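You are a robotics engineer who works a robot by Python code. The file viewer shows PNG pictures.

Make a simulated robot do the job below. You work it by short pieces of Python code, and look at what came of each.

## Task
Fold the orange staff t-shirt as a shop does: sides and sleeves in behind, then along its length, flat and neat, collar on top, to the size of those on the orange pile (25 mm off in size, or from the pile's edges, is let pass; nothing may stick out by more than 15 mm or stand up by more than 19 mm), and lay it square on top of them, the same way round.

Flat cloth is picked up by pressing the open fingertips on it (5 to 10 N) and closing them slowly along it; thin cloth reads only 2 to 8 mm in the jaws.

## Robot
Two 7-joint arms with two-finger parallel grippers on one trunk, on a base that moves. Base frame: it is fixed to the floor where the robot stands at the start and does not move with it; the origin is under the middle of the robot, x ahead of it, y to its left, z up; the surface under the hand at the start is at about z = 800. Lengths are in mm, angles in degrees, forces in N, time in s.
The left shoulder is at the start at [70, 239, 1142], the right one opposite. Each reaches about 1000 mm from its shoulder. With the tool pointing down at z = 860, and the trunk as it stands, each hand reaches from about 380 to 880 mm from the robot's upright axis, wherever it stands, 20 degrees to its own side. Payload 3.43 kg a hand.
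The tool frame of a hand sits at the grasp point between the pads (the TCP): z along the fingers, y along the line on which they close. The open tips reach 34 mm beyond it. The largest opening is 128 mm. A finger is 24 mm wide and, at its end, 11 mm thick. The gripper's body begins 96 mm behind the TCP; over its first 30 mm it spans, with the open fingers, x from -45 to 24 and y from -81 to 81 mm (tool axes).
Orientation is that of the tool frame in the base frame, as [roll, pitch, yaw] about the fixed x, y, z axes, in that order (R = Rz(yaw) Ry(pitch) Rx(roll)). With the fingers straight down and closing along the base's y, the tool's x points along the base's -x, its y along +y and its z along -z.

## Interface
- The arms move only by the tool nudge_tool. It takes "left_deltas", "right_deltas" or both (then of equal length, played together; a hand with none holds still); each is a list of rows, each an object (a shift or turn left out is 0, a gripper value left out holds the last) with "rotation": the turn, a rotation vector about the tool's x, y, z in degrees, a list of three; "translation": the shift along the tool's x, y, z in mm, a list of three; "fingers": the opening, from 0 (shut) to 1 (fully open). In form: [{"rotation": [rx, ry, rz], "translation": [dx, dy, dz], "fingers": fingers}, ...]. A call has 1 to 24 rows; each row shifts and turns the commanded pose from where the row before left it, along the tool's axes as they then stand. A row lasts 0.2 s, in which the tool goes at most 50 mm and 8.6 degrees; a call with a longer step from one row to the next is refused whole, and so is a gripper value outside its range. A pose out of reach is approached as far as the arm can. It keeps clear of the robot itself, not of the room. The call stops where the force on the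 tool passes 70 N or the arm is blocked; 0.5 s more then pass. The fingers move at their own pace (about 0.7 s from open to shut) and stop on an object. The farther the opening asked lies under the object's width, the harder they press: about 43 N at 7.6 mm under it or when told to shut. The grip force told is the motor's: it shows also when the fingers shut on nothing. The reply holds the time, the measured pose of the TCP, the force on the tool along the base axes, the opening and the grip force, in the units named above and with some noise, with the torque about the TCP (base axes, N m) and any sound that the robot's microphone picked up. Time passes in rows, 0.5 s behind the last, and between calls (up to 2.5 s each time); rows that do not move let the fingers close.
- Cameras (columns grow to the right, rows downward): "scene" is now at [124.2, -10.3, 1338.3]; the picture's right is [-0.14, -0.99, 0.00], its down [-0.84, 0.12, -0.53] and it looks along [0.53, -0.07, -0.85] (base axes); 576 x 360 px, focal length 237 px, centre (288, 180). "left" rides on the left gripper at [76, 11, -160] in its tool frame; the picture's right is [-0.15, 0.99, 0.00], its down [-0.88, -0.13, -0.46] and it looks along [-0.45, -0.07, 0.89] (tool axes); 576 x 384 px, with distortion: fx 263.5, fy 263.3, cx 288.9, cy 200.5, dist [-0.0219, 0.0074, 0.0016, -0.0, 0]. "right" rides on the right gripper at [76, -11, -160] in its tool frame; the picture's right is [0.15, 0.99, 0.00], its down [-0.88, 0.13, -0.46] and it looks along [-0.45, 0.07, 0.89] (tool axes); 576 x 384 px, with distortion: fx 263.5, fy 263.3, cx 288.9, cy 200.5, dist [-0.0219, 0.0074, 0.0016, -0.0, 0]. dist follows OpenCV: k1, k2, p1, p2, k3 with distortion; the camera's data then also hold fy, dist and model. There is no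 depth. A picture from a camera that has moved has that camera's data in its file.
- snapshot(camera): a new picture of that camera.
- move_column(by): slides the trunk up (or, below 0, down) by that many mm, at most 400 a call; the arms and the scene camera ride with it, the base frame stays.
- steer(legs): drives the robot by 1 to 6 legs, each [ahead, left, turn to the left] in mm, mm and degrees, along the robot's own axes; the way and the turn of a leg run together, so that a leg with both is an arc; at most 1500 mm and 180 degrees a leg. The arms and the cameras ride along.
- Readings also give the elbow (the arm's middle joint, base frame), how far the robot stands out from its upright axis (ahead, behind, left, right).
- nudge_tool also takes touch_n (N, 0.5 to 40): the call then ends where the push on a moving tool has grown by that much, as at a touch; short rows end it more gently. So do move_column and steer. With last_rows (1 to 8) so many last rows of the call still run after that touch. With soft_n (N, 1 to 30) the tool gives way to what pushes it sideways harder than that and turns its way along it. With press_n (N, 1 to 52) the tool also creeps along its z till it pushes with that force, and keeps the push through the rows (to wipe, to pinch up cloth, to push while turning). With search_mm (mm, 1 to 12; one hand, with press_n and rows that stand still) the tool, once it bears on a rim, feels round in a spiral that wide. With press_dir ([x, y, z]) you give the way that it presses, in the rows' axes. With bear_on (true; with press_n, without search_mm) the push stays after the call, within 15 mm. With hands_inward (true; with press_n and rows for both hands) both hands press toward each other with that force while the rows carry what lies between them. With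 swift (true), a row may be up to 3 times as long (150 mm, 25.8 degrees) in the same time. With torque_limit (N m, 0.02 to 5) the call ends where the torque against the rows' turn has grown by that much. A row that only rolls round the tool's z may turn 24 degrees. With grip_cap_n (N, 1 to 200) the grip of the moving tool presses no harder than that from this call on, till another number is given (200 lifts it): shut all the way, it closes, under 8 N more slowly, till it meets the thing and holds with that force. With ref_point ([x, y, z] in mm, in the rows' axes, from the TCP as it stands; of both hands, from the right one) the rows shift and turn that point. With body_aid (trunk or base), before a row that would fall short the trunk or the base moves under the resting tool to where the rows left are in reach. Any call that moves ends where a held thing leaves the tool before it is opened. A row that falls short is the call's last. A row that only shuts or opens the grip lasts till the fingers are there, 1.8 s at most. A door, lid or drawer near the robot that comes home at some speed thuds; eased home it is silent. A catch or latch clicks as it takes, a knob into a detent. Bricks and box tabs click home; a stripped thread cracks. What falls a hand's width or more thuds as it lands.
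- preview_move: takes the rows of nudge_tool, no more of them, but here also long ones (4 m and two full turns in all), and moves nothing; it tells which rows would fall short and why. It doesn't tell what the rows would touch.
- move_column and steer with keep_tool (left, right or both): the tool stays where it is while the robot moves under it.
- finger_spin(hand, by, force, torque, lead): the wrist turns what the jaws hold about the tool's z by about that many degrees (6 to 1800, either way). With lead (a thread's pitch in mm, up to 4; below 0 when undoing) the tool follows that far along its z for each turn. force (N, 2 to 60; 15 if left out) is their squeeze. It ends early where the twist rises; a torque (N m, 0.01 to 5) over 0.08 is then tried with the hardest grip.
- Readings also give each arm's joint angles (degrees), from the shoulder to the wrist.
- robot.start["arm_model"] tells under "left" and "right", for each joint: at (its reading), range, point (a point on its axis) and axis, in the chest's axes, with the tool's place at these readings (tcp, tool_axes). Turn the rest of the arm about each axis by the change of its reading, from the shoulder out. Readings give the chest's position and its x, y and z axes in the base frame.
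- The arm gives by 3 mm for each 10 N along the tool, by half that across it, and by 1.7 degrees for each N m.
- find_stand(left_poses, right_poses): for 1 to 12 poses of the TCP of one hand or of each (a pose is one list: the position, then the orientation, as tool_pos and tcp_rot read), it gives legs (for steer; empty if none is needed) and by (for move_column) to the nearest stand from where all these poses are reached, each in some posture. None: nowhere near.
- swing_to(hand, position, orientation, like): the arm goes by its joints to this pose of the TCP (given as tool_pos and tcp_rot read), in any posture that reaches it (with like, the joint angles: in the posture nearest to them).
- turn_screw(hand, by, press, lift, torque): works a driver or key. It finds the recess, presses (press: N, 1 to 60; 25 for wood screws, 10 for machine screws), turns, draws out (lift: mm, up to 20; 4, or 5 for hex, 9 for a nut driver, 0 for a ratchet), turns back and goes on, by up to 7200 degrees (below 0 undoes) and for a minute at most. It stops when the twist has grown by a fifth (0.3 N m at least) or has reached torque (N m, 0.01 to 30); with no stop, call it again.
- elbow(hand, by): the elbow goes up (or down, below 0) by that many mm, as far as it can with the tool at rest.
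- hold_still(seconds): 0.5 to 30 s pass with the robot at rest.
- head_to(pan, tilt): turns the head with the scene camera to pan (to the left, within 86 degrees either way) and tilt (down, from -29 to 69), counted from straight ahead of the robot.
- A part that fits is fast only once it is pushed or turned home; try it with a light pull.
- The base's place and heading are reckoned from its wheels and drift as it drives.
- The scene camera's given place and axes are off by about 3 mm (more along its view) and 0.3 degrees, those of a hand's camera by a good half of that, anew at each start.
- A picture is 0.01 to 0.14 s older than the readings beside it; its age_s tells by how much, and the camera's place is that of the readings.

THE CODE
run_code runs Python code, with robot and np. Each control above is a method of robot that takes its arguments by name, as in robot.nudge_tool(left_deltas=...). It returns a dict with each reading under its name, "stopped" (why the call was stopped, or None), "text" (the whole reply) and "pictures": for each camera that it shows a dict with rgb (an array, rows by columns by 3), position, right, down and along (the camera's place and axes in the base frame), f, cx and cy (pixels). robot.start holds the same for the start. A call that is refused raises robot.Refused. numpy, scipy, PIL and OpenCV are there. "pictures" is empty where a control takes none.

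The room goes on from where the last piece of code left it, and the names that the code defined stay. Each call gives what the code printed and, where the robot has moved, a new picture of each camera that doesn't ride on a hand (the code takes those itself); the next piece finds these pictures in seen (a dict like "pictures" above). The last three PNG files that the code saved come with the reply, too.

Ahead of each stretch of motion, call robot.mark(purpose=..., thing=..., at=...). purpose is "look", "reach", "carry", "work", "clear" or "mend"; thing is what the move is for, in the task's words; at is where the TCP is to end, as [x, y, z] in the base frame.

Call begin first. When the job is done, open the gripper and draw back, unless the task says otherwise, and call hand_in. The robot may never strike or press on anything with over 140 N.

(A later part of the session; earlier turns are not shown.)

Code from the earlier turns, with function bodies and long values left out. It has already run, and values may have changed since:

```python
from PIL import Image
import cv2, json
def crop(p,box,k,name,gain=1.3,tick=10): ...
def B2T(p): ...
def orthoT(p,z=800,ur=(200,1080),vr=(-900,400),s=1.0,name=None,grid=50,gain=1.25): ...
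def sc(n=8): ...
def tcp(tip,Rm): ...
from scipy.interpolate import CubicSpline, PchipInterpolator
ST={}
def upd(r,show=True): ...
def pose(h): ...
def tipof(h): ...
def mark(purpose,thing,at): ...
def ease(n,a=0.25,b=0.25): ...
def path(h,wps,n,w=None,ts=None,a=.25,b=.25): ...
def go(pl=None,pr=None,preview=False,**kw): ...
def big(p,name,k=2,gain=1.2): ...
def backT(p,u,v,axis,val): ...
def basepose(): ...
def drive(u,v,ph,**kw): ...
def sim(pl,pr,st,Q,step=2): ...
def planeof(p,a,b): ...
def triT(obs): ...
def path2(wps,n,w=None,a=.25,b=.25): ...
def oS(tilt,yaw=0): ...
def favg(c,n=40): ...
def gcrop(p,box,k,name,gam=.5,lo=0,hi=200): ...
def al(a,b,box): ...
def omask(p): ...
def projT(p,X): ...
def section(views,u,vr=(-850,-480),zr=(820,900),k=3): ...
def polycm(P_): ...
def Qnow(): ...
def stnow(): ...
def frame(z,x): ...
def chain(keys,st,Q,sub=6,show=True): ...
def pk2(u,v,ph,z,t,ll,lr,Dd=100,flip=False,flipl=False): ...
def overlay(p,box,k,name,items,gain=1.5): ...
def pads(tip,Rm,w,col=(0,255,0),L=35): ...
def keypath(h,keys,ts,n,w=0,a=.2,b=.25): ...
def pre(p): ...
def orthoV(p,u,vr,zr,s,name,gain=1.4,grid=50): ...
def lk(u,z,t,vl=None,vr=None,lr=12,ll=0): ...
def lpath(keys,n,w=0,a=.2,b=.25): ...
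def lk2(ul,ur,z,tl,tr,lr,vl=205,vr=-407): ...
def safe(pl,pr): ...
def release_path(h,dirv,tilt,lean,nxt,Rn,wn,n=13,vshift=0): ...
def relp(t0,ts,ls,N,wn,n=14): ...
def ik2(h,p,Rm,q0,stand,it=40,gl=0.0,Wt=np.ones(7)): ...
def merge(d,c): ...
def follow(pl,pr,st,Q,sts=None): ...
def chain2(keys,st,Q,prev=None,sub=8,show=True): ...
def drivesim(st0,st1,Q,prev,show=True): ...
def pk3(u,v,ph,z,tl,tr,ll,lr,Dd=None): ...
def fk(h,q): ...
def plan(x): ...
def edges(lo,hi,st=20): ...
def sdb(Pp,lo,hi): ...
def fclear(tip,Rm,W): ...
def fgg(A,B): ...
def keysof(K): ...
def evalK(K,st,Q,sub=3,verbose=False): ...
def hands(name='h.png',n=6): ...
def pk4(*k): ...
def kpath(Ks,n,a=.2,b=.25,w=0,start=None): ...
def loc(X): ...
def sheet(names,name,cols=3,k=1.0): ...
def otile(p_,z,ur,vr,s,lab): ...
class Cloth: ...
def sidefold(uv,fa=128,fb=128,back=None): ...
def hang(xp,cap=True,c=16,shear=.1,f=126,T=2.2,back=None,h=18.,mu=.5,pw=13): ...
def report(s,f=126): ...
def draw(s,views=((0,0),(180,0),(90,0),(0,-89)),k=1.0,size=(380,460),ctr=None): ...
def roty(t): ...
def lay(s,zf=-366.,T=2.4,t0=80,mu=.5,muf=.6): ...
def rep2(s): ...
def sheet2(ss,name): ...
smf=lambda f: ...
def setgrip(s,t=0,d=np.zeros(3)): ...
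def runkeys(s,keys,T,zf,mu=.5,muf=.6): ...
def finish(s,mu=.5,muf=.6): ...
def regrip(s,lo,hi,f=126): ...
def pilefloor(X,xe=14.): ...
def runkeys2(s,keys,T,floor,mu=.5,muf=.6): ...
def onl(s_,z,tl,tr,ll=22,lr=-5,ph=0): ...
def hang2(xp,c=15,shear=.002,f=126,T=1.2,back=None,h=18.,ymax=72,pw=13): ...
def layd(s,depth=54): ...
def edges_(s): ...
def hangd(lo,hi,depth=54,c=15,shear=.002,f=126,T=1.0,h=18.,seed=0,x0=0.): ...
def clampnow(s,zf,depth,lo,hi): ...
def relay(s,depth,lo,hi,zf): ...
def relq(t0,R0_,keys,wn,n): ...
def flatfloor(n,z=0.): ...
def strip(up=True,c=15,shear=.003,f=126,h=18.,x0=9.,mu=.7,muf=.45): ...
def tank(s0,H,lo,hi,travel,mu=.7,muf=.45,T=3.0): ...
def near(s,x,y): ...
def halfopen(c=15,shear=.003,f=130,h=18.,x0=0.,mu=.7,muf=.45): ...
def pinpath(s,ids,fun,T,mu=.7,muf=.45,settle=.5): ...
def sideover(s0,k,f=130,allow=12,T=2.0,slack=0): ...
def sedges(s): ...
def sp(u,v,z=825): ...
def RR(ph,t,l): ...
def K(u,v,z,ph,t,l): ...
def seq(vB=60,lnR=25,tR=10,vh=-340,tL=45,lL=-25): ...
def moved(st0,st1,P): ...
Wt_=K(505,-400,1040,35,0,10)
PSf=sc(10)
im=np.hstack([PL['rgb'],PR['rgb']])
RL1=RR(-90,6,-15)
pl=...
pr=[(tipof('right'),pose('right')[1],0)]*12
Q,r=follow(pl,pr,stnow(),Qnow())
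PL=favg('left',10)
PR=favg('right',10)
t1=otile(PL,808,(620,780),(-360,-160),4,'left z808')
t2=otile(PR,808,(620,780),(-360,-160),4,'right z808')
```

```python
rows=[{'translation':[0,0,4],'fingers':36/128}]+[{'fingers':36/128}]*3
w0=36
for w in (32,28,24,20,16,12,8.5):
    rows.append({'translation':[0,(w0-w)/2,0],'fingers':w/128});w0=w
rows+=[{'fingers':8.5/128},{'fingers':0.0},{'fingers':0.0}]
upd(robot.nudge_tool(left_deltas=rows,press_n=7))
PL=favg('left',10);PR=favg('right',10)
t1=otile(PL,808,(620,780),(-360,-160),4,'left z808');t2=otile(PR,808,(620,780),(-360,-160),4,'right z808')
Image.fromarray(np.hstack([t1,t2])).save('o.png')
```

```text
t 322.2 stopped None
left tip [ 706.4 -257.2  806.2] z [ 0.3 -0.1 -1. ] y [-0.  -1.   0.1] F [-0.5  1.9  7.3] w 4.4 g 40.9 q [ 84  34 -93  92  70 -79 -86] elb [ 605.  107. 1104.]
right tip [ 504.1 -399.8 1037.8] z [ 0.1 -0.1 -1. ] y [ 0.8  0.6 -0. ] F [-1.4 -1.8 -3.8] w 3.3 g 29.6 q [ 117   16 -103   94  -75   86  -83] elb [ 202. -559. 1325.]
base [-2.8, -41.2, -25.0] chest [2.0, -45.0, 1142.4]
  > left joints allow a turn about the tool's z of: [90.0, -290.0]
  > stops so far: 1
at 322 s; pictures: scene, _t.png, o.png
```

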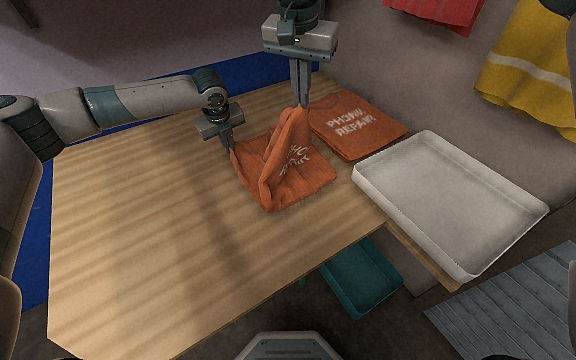

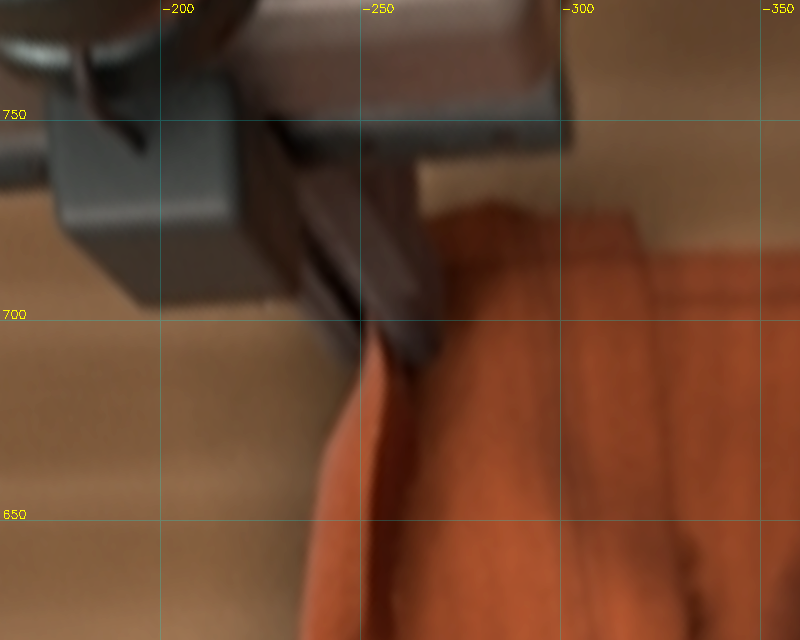

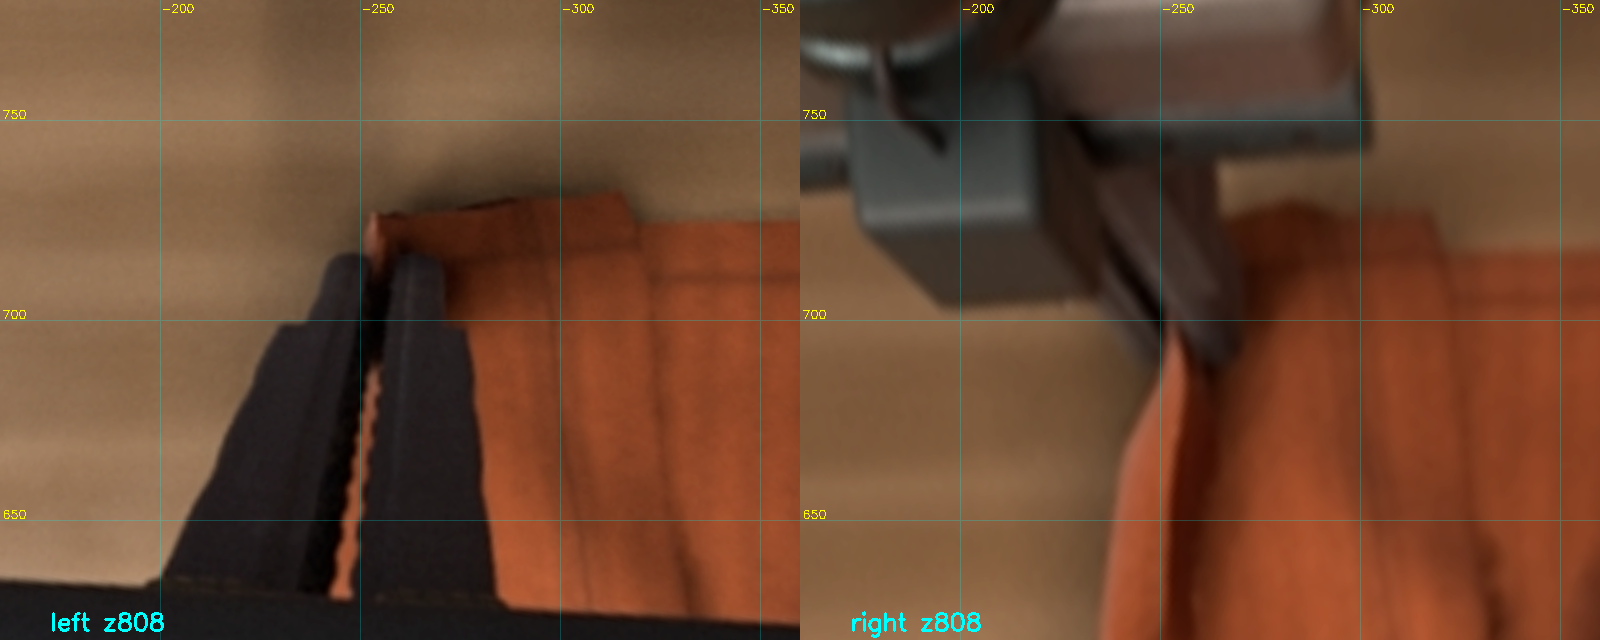

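```python
HL=K(812,-350,1130,-90,88,-22);HR=K(225,-410,1265,-90,32,8)
n=24
pl=path('left',[K(712,-272,860,-90,16,-15),K(735,-305,970,-90,48,-18),K(778,-335,1070,-90,74,-20),HL],n,0,ts=[0,.22,.52,.78,1],a=.2,b=.3)
pr=path('right',[K(455,-420,1095,8,6,10),K(360,-430,1185,-35,15,9),K(280,-420,1240,-68,25,8),HR],n,0,ts=[0,.22,.52,.78,1],a=.2,b=.3)
print([round(np.linalg.norm(a[0]-b[0])) for a,b in zip(pl,pr)])
Q,r=follow(pl,pr,stnow(),Qnow());print(r)
if r['err']<3 and min(list(r['cL'].values())+[99])>15 and safe(pl,pr):
    mark('work','orange staff t-shirt',tcp(*HL))
    go(pl,pr)
    PL=favg('left',8);PR=favg('right',8);PSf=sc(10)
    im=np.hstack([PL['rgb'],PR['rgb']]);Image.fromarray(np.clip(cv2.resize(im,None,fx=1.5,fy=1.5,interpolation=cv2.INTER_CUBIC)*1.2,0,255).astype(np.uint8)).save('h.png')
    big(PSf,'s.png',2.5)
```

```text
[341, 345, 351, 359, 369, 378, 388, 399, 411, 424, 437, 450, 464, 480, 497, 514, 532, 549, 564, 577, 588, 596, 602, 605]
{'err': 0, 'L': [71, 45, -62, 93, 57, -18, -72], 'eL': [591, 205, 1056], 'cL': {'grip-shelf': 29}, 'R': [162, 20, -117, 113, -46, 104, 38], 'eR': [-16, -456, 1532], 'cR': {}, 'gg': 130, 'ad': 318}
max step {'left_deltas': (np.float64(20.7), np.float64(5.4)), 'right_deltas': (np.float64(23.2), np.float64(7.4))}
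every row is in reach
max step {'left_deltas': (np.float64(20.7), np.float64(5.4)), 'right_deltas': (np.float64(23.2), np.float64(7.4))}
t 327.8 stopped None
left tip [ 811.5 -349.8 1127.4] z [ 0.4 -0.9 -0. ] y [-0. -0.  1.] F [ 2.3  1.1 -0.6] w 4.4 g 39.5 q [ 71  46 -60  94  55 -19 -70] elb [ 589.  207. 1052.]
right tip [ 225.6 -410.1 1265. ] z [-0.1 -0.5 -0.8] y [-0.  -0.8  0.5] F [-3.3 -3.2 -9.8] w 3.3 g 28.7 q [ 163   20 -116  113  -45  104   38] elb [ -20. -456. 1533.]
base [-2.8, -41.2, -25.0] chest [1.6, -44.4, 1142.4]
  > left joints allow a turn about the tool's z of: [260.0, -320.0]
  > right joints allow a turn about the tool's z of: [140.0, -220.0]
  > stops so far: 1
at 329 s; pictures: scene, h.png, s.png
```

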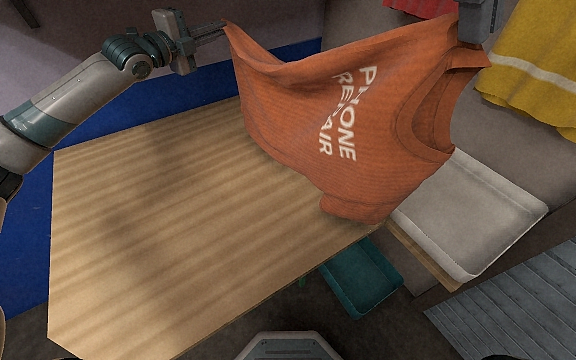

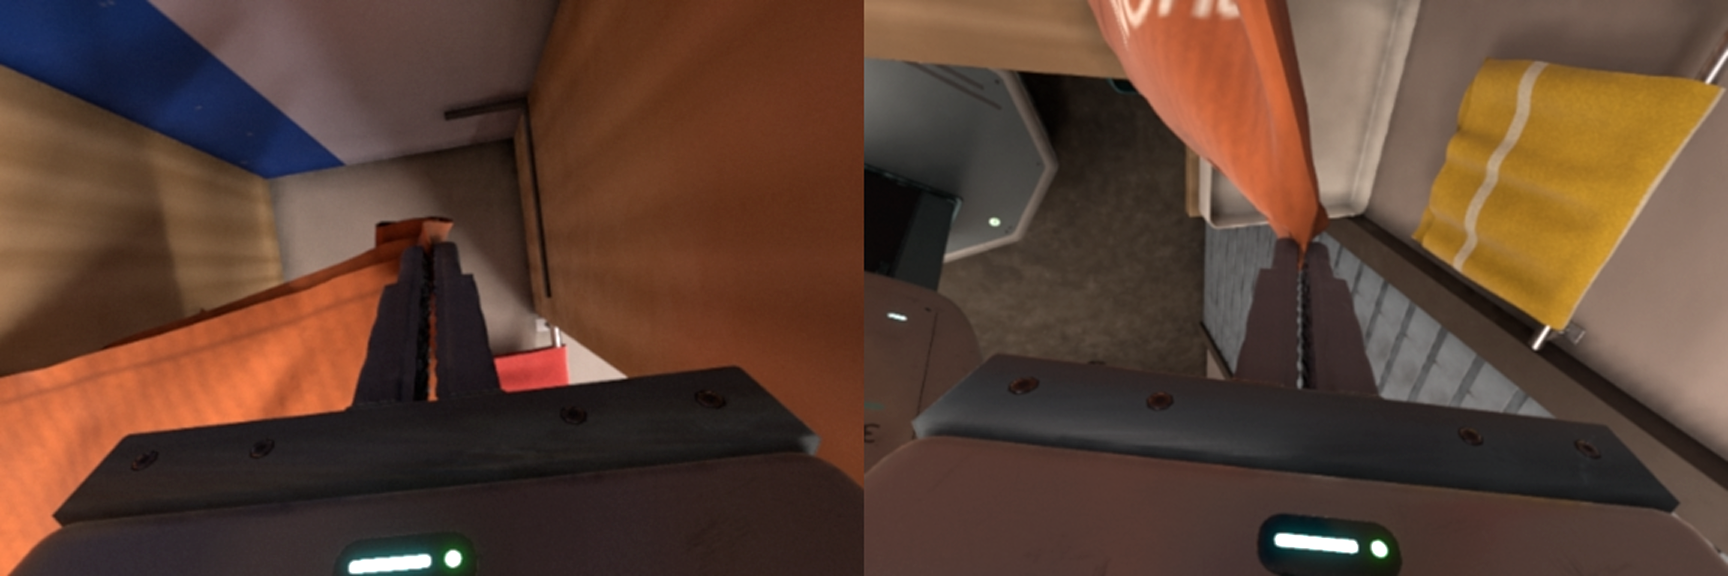

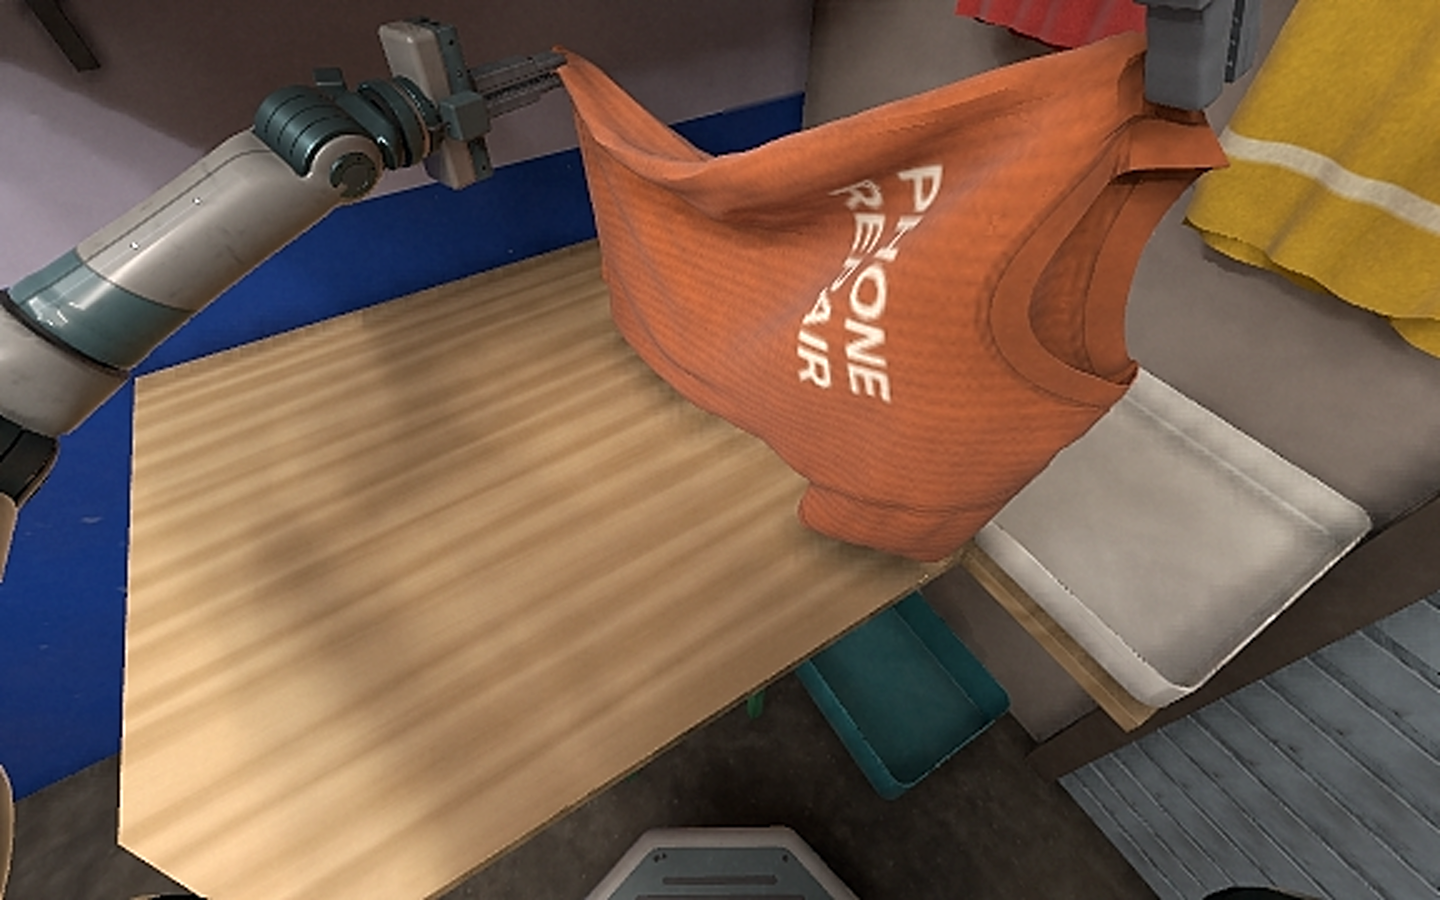

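```python
print(ST['right_wrist_torque'],ST['right_contact_force'])
HL=K(836,-350,1130,-90,88,-22);HR=K(223,-410,1263,-90,32,8)
pl=path('left',[HL],5,0)+[(HL[0],HL[1],0)]*2;pr=path('right',[HR],5,0)+[(HR[0],HR[1],0)]*2
if safe(pl,pr):
    go(pl,pr)
    print(B2T(ST['left_mean force']),B2T(ST['right_mean force']),ST['right_wrist_torque'],np.linalg.norm(tipof('left')-tipof('right')))
    PL=favg('left',8);PR=favg('right',8);PSf=sc(10)
    im=np.hstack([PL['rgb'],PR['rgb']]);Image.fromarray(np.clip(cv2.resize(im,None,fx=1.5,fy=1.5,interpolation=cv2.INTER_CUBIC)*1.2,0,255).astype(np.uint8)).save('h.png')
    big(PSf,'s.png',2.5)
```

```text
[-0.3, -0.18, 0.46] [-2.9, -3.6, -9.8]
max step {'left_deltas': (np.float64(6.1), np.float64(0.1)), 'right_deltas': (np.float64(0.8), np.float64(0.1))}
every row is in reach
max step {'left_deltas': (np.float64(6.1), np.float64(0.1)), 'right_deltas': (np.float64(0.8), np.float64(0.1))}
t 330.1 stopped None
left tip [ 836.8 -349.8 1129.7] z [ 0.4 -0.9 -0. ] y [-0. -0.  1.] F [ 1.4  1.3 -0.6] w 4.4 g 39.7 q [ 76  46 -67  89  65 -14 -76] elb [ 595.  204. 1076.]
right tip [ 222.6 -410.1 1262.4] z [-0.1 -0.5 -0.8] y [-0.  -0.8  0.5] F [-3.6 -2.6 -9.8] w 3.3 g 29.2 q [ 164   20 -117  114  -45  103   38] elb [ -24. -453. 1534.]
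base [-2.8, -41.2, -25.0] chest [1.6, -44.4, 1142.3]
  > left joints allow a turn about the tool's z of: [270.0, -320.0]
  > right joints allow a turn about the tool's z of: [140.0, -220.0]
  > stops so far: 1
[ 1.5  1.4 -0.5] [-3.2 -2.4 -9.8] [-0.42, -0.27, 0.55] 631.2130266396753
at 331 s; pictures: scene, h.png, s.png
```

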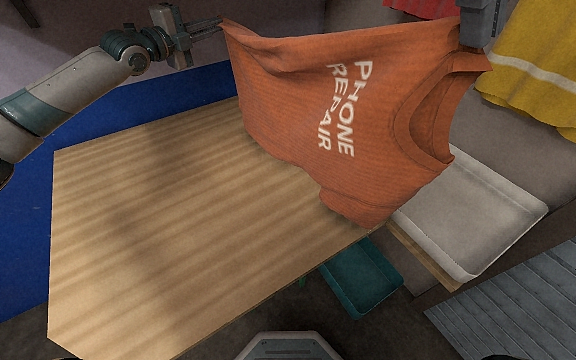

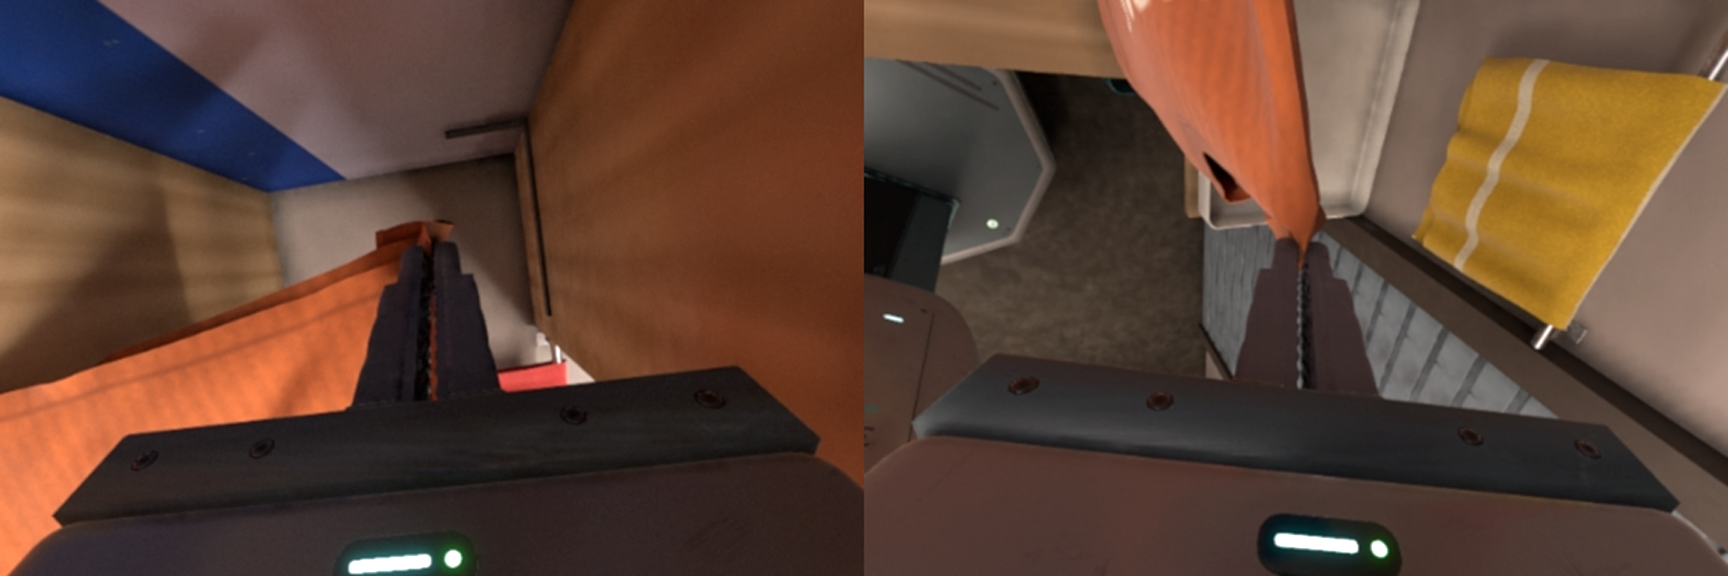

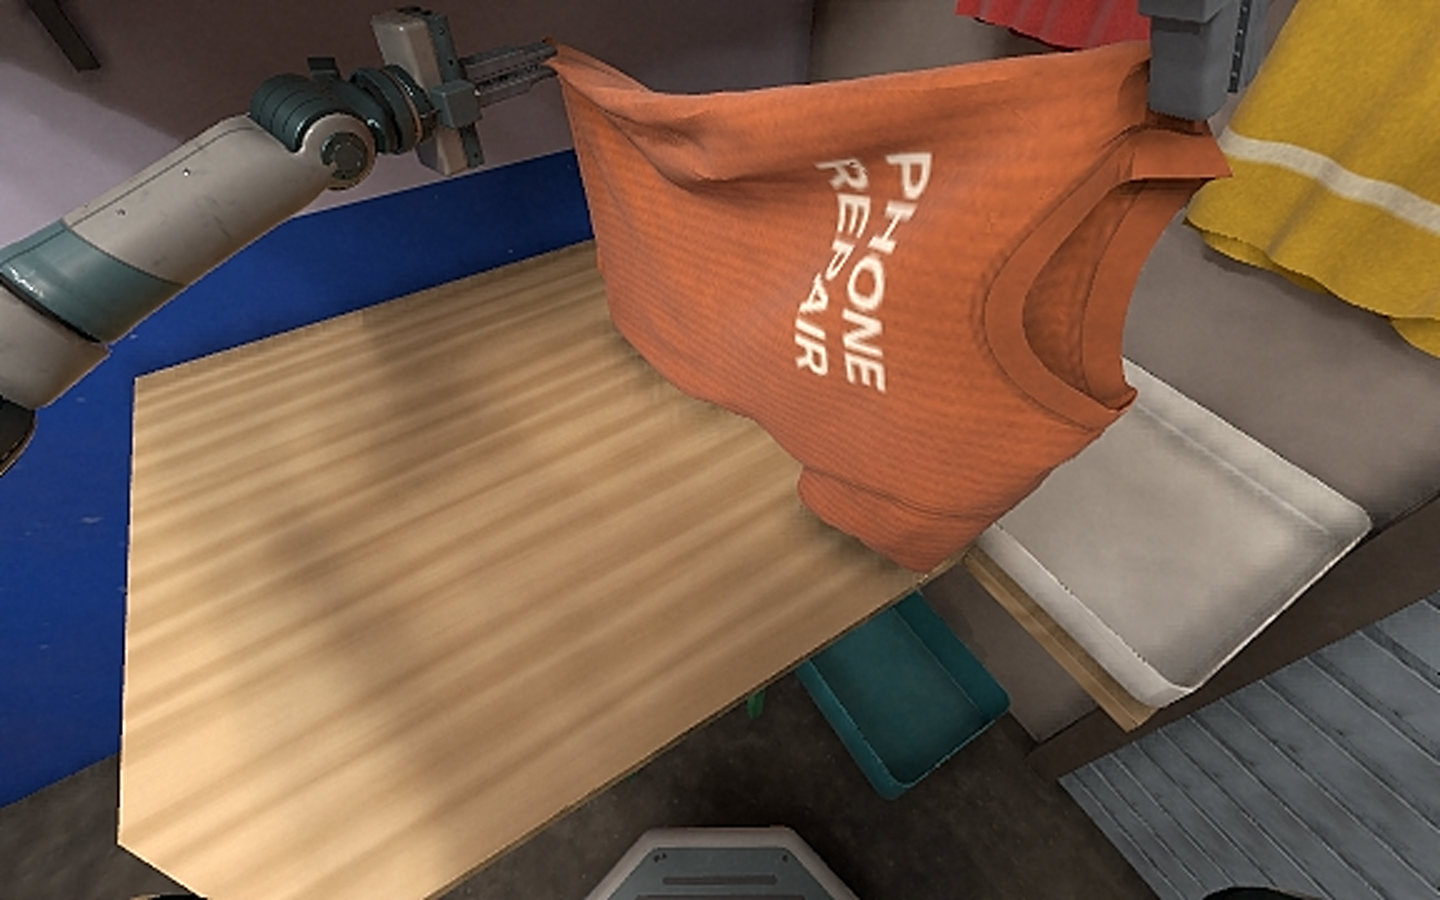

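```python
HL=K(848,-349,1129,-90,88,-22)
pl=path('left',[HL],4,0,a=0.1,b=0.1)+[(HL[0],HL[1],0)]*2
if safe(pl,None):
    go(pl,None,touch_n=3.5)
    print(B2T(ST['left_mean force']),B2T(ST['right_mean force']),ST['right_wrist_torque'],np.linalg.norm(tipof('left')-tipof('right')))
    PSf=sc(10);big(PSf,'s.png',2.5)
```

```text
max step {'left_deltas': (np.float64(2.9), np.float64(0.1))}
every row is in reach
max step {'left_deltas': (np.float64(2.9), np.float64(0.1))}
t 332.0 stopped None
left tip [ 848.2 -348.9 1129.5] z [ 0.4 -0.9 -0. ] y [ 0. -0.  1.] F [-1.1 -0.1 -0.8] w 4.4 g 40.0 q [ 80  46 -74  86  76 -10 -84] elb [ 597.  205. 1097.]
right tip [ 222.6 -410.2 1262.3] z [-0.1 -0.5 -0.8] y [-0.  -0.8  0.5] F [ -3.1  -2.8 -10. ] w 3.3 g 29.1 q [ 164   20 -117  114  -45  103   38] elb [ -24. -453. 1534.]
base [-2.8, -41.2, -25.0] chest [1.7, -44.4, 1142.3]
  > left joints allow a turn about the tool's z of: [260.0, -330.0]
  > stops so far: 1
[-0.9 -0.3 -0.6] [ -3.4  -2.6 -10. ] [-0.4, -0.27, 0.54] 642.4660571605617
at 332 s; pictures: scene, s.png
```

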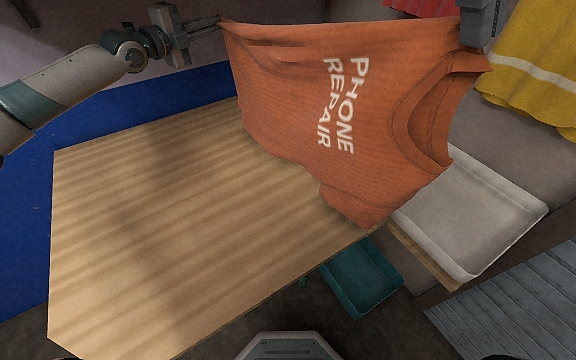

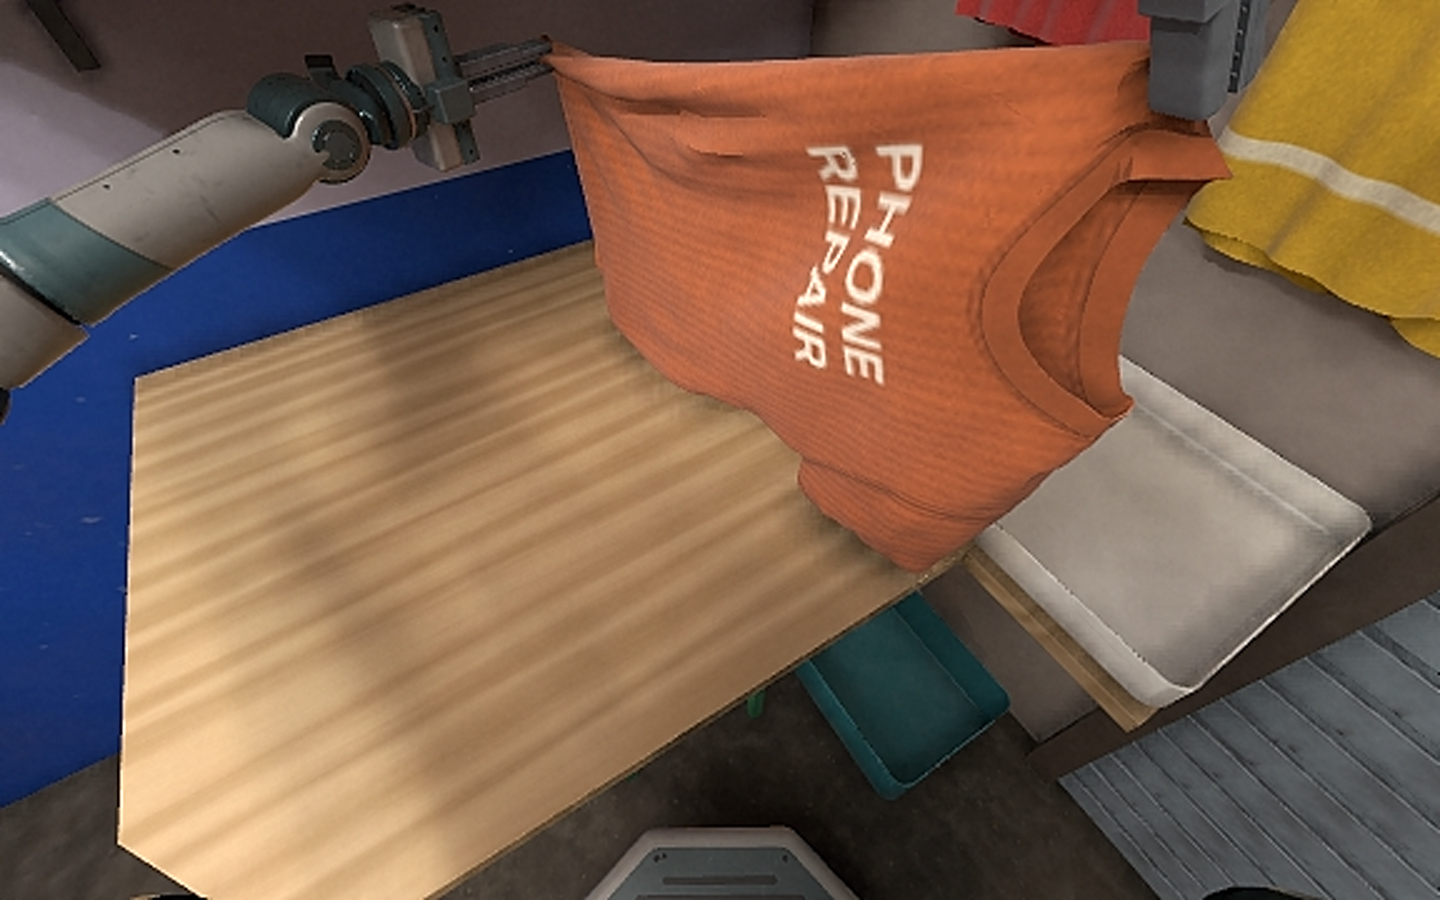

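```python
DL=642.
def layp(n,vE=60,uR=222,lnR=18,tLe=40,tRe=22):
    L0,R0_=tipof('left'),tipof('right')
    fs=[0,.3,.6,.86,1]
    vL=[L0[1],-235,-105,8,vE];zL=[L0[2],1062,955,845,817]
    vR=[R0_[1],-285,-140,-2,vE];zR=[R0_[2],1165,1010,858,817]
    tL=[88,78,64,48,tLe];lL=[-22,-22,-22,-20,-20];tR=[32,30,27,24,tRe];lR=[8,11,15,lnR,lnR]
    s=np.clip(ease(n,.2,.3),0,1);I=lambda y:PchipInterpolator(fs,y)(s)
    vL,zL,vR,zR,tL,lL,tR,lR=map(I,(vL,zL,vR,zR,tL,lL,tR,lR))
    uR_=R0_[0]+(uR-R0_[0])*s
    uL=uR_+np.sqrt(DL**2-(vL-vR)**2-(zL-zR)**2)
    return [(np.array([uL[i],vL[i],zL[i]]),RR(-90,tL[i],lL[i]),0) for i in range(n)],[(np.array([uR_[i],vR[i],zR[i]]),RR(-90,tR[i],lR[i]),0) for i in range(n)]
pl,pr=layp(24)
Pn=((tipof('left'),pose('left')[1]),(tipof('right'),pose('right')[1]))
for s1 in [(-40,200,-42),(-60,180,-38),(-50,250,-48),(-30,280,-52),(-70,220,-46),(-70,150,-36)]:
    s1=s1+(1142.3,);print('==',s1)
    Q1=drivesim(stnow(),s1,Qnow(),Pn)
    Q,r=follow(pl,pr,s1,Q1);print(r)
```

```text
== (-40, 200, -42, 1142.3)
drive err=0 L=[83, 27, -73, 52, 99, -9, -113] eL=[577, 192, 1105] cL={'grip-shelf': 30} R=[147, 25, -123, 91, -71, 101, 8] eR=[-78, -294, 1470] cR={} gg=434 ad=479
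{'err': 2, 'L': [82, 66, -100, 82, 92, -29, -117], 'eL': [575, 480, 1110], 'cL': {'grip-shelf': 30}, 'R': [105, -23, -113, 110, -68, 81, 85], 'eR': [259, -128, 1234], 'cR': {}, 'gg': 365, 'ad': 227}
== (-60, 180, -38, 1142.3)
drive err=0 L=[80, 19, -58, 41, 108, -18, -135] eL=[535, 160, 1088] cL={'grip-shelf': 30} R=[148, 26, -125, 93, -70, 102, 11] eR=[-75, -316, 1473] cR={} gg=434 ad=479
{'err': 2, 'L': [73, 60, -85, 75, 94, -36, -126], 'eL': [544, 465, 1077], 'cL': {'grip-shelf': 30}, 'R': [106, -23, -114, 108, -66, 80, 84], 'eR': [261, -126, 1237], 'cR': {}, 'gg': 365, 'ad': 226}
== (-50, 250, -48, 1142.3)
drive err=0 L=[82, 28, -67, 45, 103, -11, -122] eL=[566, 184, 1101] cL={'grip-shelf': 30} R=[141, 18, -122, 78, -74, 98, -2] eR=[-76, -237, 1455] cR={} gg=434 ad=479
{'err': 1, 'L': [84, 69, -103, 81, 91, -28, -112], 'eL': [585, 485, 1117], 'cL': {'grip-shelf': 30}, 'R': [108, -23, -116, 108, -69, 80, 75], 'eR': [210, -105, 1248], 'cR': {}, 'gg': 365, 'ad': 247}
== (-30, 280, -52, 1142.3)
drive err=0 L=[84, 33, -77, 50, 77, -6, -87] eL=[596, 203, 1115] cL={'grip-shelf': 30} R=[139, 16, -121, 74, -75, 97, -7] eR=[-71, -207, 1448] cR={} gg=434 ad=479
{'err': 1, 'L': [71, 74, -86, 87, 79, -32, -103], 'eL': [608, 507, 1096], 'cL': {'grip-shelf': 30}, 'R': [110, -23, -117, 111, -70, 77, 72], 'eR': [202, -89, 1264], 'cR': {}, 'gg': 365, 'ad': 253}
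== (-70, 220, -46, 1142.3)
drive err=0 L=[80, 26, -59, 42, 107, -17, -133] eL=[542, 166, 1091] cL={'grip-shelf': 30} R=[142, 17, -122, 80, -72, 99, 2] eR=[-78, -260, 1462] cR={} gg=434 ad=479
{'err': 3, 'L': [73, 68, -86, 76, 94, -33, -123], 'eL': [556, 471, 1089], 'cL': {'grip-shelf': 30}, 'R': [101, -23, -111, 104, -72, 88, 78], 'eR': [209, -132, 1207], 'cR': {}, 'gg': 365, 'ad': 234}
== (-70, 150, -36, 1142.3)
drive err=0 L=[79, 18, -56, 42, 109, -20, -139] eL=[525, 150, 1085] cL={'grip-shelf': 30} R=[150, 25, -124, 95, -67, 103, 15] eR=[-72, -338, 1480] cR={} gg=434 ad=479
{'err': 3, 'L': [71, 59, -80, 71, 97, -39, -132], 'eL': [525, 448, 1067], 'cL': {'grip-shelf': 30}, 'R': [100, -23, -110, 104, -69, 87, 88], 'eR': [267, -148, 1201], 'cR': {}, 'gg': 365, 'ad': 211}
at 332 s; pictures: none, as the robot has not moved
```

```python
mark('work','orange staff t-shirt',pose('left')[0])
drive(-45,240,-47,keep_tool='both')
print(basepose(),np.linalg.norm(tipof('left')-tipof('right')))
PSf=sc(10);big(PSf,'s.png',2.5)
pl,pr=layp(24);Q,r=follow(pl,pr,stnow(),Qnow());print(r);print(safe(pl,pr))
```

```text
t 338.8 stopped None
left tip [ 846.2 -354.7 1127.6] z [ 0.4 -0.9 -0. ] y [ 0. -0.  1.] F [-0.9 -0.5  0.3] w 4.4 g 40.2 q [  83   30  -72   50   96   -9 -110] elb [ 578.  193. 1107.]
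right tip [ 220.3 -411.4 1261.9] z [-0.1 -0.5 -0.8] y [-0.  -0.8  0.5] F [-4.1 -1.  -9.2] w 3.3 g 28.8 q [ 143   20 -122   82  -73   99    1] elb [ -84. -249. 1461.]
base [-74.3, 232.8, -40.9] chest [-66.3, 229.0, 1142.7]
  > stops so far: 1
(np.float64(-47.46868071160176), np.float64(239.71452678446505), -47.4) 642.7213957824174
{'err': 2, 'L': [79, 70, -95, 82, 89, -30, -113], 'eL': [582, 487, 1106], 'cL': {'grip-shelf': 32}, 'R': [106, -23, -114, 108, -70, 81, 77], 'eR': [218, -114, 1240], 'cR': {}, 'gg': 365, 'ad': 241}
max step {'left_deltas': (np.float64(31.5), np.float64(3.3)), 'right_deltas': (np.float64(43.2), np.float64(1.0))}
every row is in reach
True
at 340 s; pictures: scene, s.png
```

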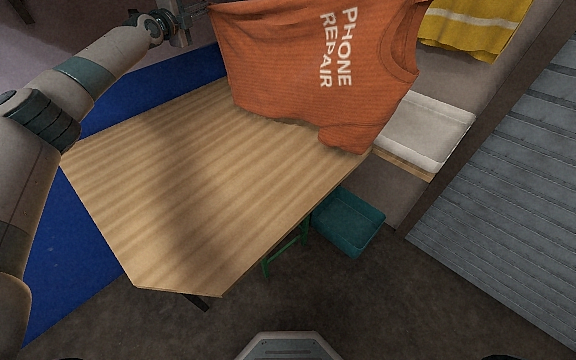

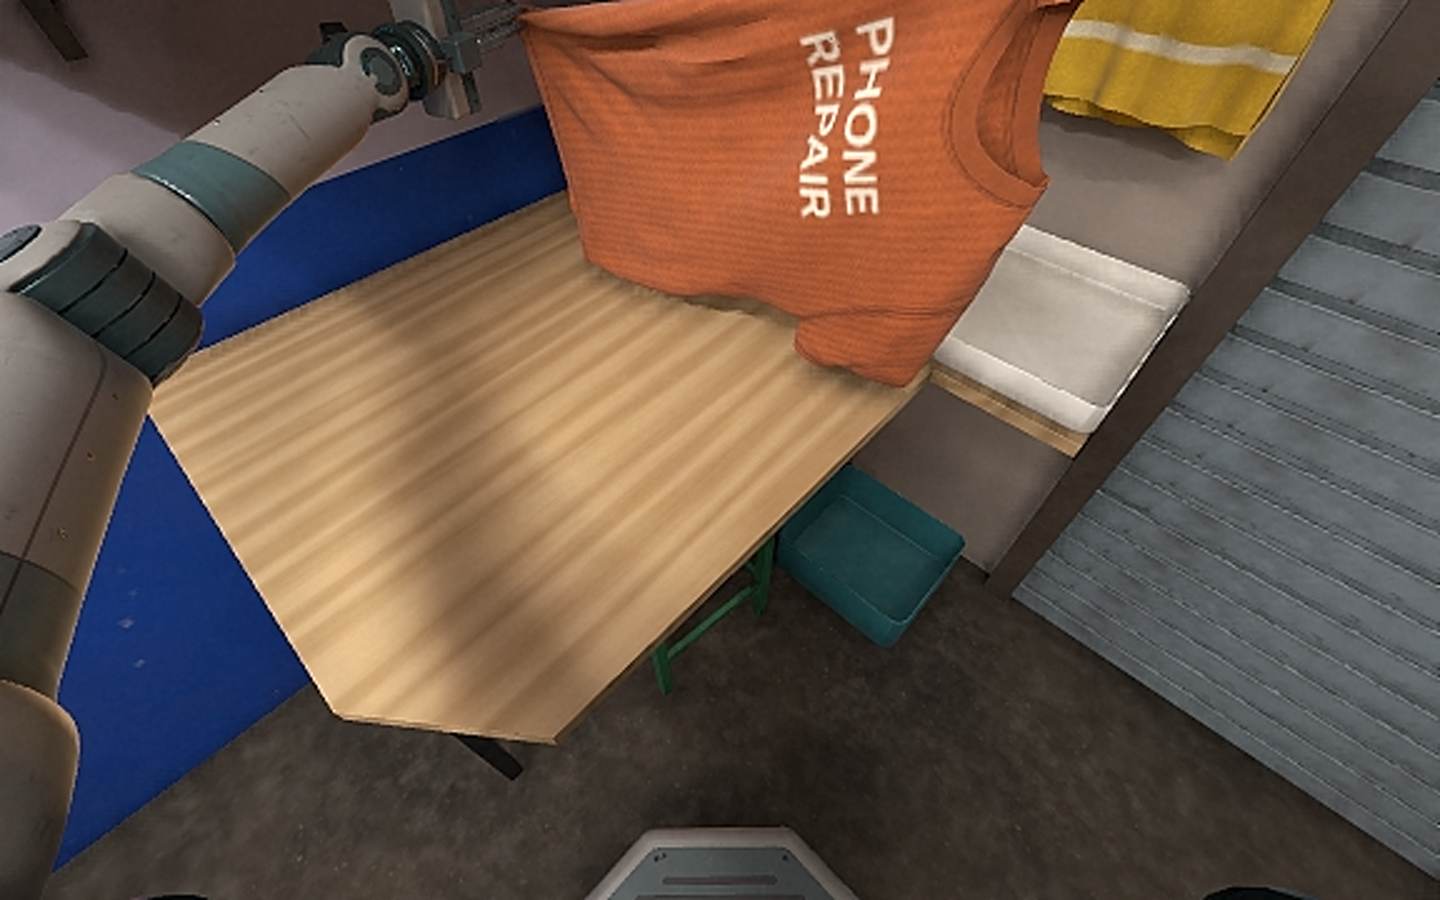

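```python
for nm,x,y in [('leg',206,310),('stool1',266,276),('stool2',304,246)]: print(nm,np.round(backT(PSf,x,y,2,0)))
for nm,x,y in [('chamf1',222,296),('chamf2',135,285),('back',60,162)]: print(nm,np.round(backT(PSf,x,y,2,800)))
def layp2(n,keys,a=.2,b=.3):
    "keys rows: uR,vR,zR,tR,lR, vL,zL,tL,lL"
    Kk=np.array(keys,float);d=np.linalg.norm(np.diff(Kk[:,:3],axis=0),axis=1);ts=np.r_[0,np.cumsum(d)]/d.sum()
    KK=PchipInterpolator(ts,Kk)(np.clip(ease(n,a,b),0,1));pl=[];pr=[]
    for uR,vR,zR,tR,lR,vL,zL,tL,lL in KK:
        uL=uR+np.sqrt(DL**2-(vL-vR)**2-(zL-zR)**2);pl.append(K(uL,vL,zL,-90,tL,lL)+(0,));pr.append(K(uR,vR,zR,-90,tR,lR)+(0,))
    return pl,pr
L0,R0_=tipof('left'),tipof('right')
LK=[[*R0_,32,8,L0[1],L0[2],88,-22],[224,-285,1175,30,11,-235,1075,78,-22],[224,-140,1025,27,15,-110,975,64,-22],[222,-5,872,24,18,0,865,50,-20]]
pl,pr=layp2(24,LK)
Q,r=follow(pl,pr,stnow(),Qnow());print(r)
if r['err']<5 and safe(pl,pr):
    mark('work','orange staff t-shirt',tcp(*K(864,60,817,-90,40,-20)))
    go(pl,pr)
    PL=favg('left',8);PR=favg('right',8);PSf=sc(10)
    im=np.hstack([PL['rgb'],PR['rgb']]);Image.fromarray(np.clip(cv2.resize(im,None,fx=1.5,fy=1.5,interpolation=cv2.INTER_CUBIC)*1.2,0,255).astype(np.uint8)).save('h.png')
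    big(PSf,'s.png',2.5);orthoT(PSf,803,(130,1020),(-620,280),1.2,'o.png')
```

```text
leg [525. 227.   0.]
stool1 [420. -96.   0.]
stool2 [ 377. -373.    0.]
chamf1 [237. 135. 800.]
chamf2 [396. 250. 800.]
back [941. 239. 800.]
{'err': 0, 'L': [79, 67, -92, 81, 93, -25, -113], 'eL': [588, 468, 1104], 'cL': {'grip-shelf': 32}, 'R': [122, -19, -120, 112, -61, 73, 66], 'eR': [180, -111, 1340], 'cR': {}, 'gg': 365, 'ad': 279}
max step {'left_deltas': (np.float64(24.2), np.float64(2.0)), 'right_deltas': (np.float64(28.8), np.float64(0.7))}
every row is in reach
max step {'left_deltas': (np.float64(24.2), np.float64(2.0)), 'right_deltas': (np.float64(28.8), np.float64(0.7))}
t 345.7 stopped None
left tip [861.    1.  866.4] z [ 0.3 -0.7 -0.6] y [ 0.  -0.6  0.8] F [-0.4 -0.2  0.8] w 4.4 g 39.8 q [  73   68  -83   84   86  -28 -108] elb [ 586.  478. 1092.]
right tip [222.4  -4.3 872.1] z [-0.3 -0.4 -0.9] y [ 0.  -0.9  0.4] F [-4.2 -2.3 -8.7] w 3.3 g 28.5 q [ 116  -16 -114  113  -66   81   71] elb [ 184. -148. 1307.]
base [-74.3, 232.8, -40.9] chest [-66.0, 231.9, 1142.3]
  > left joints allow a turn about the tool's z of: [60.0, -280.0]
  > right joints allow a turn about the tool's z of: [50.0, -250.0]
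  > stops so far: 1
at 346 s; pictures: scene, h.png, s.png, o.png
```

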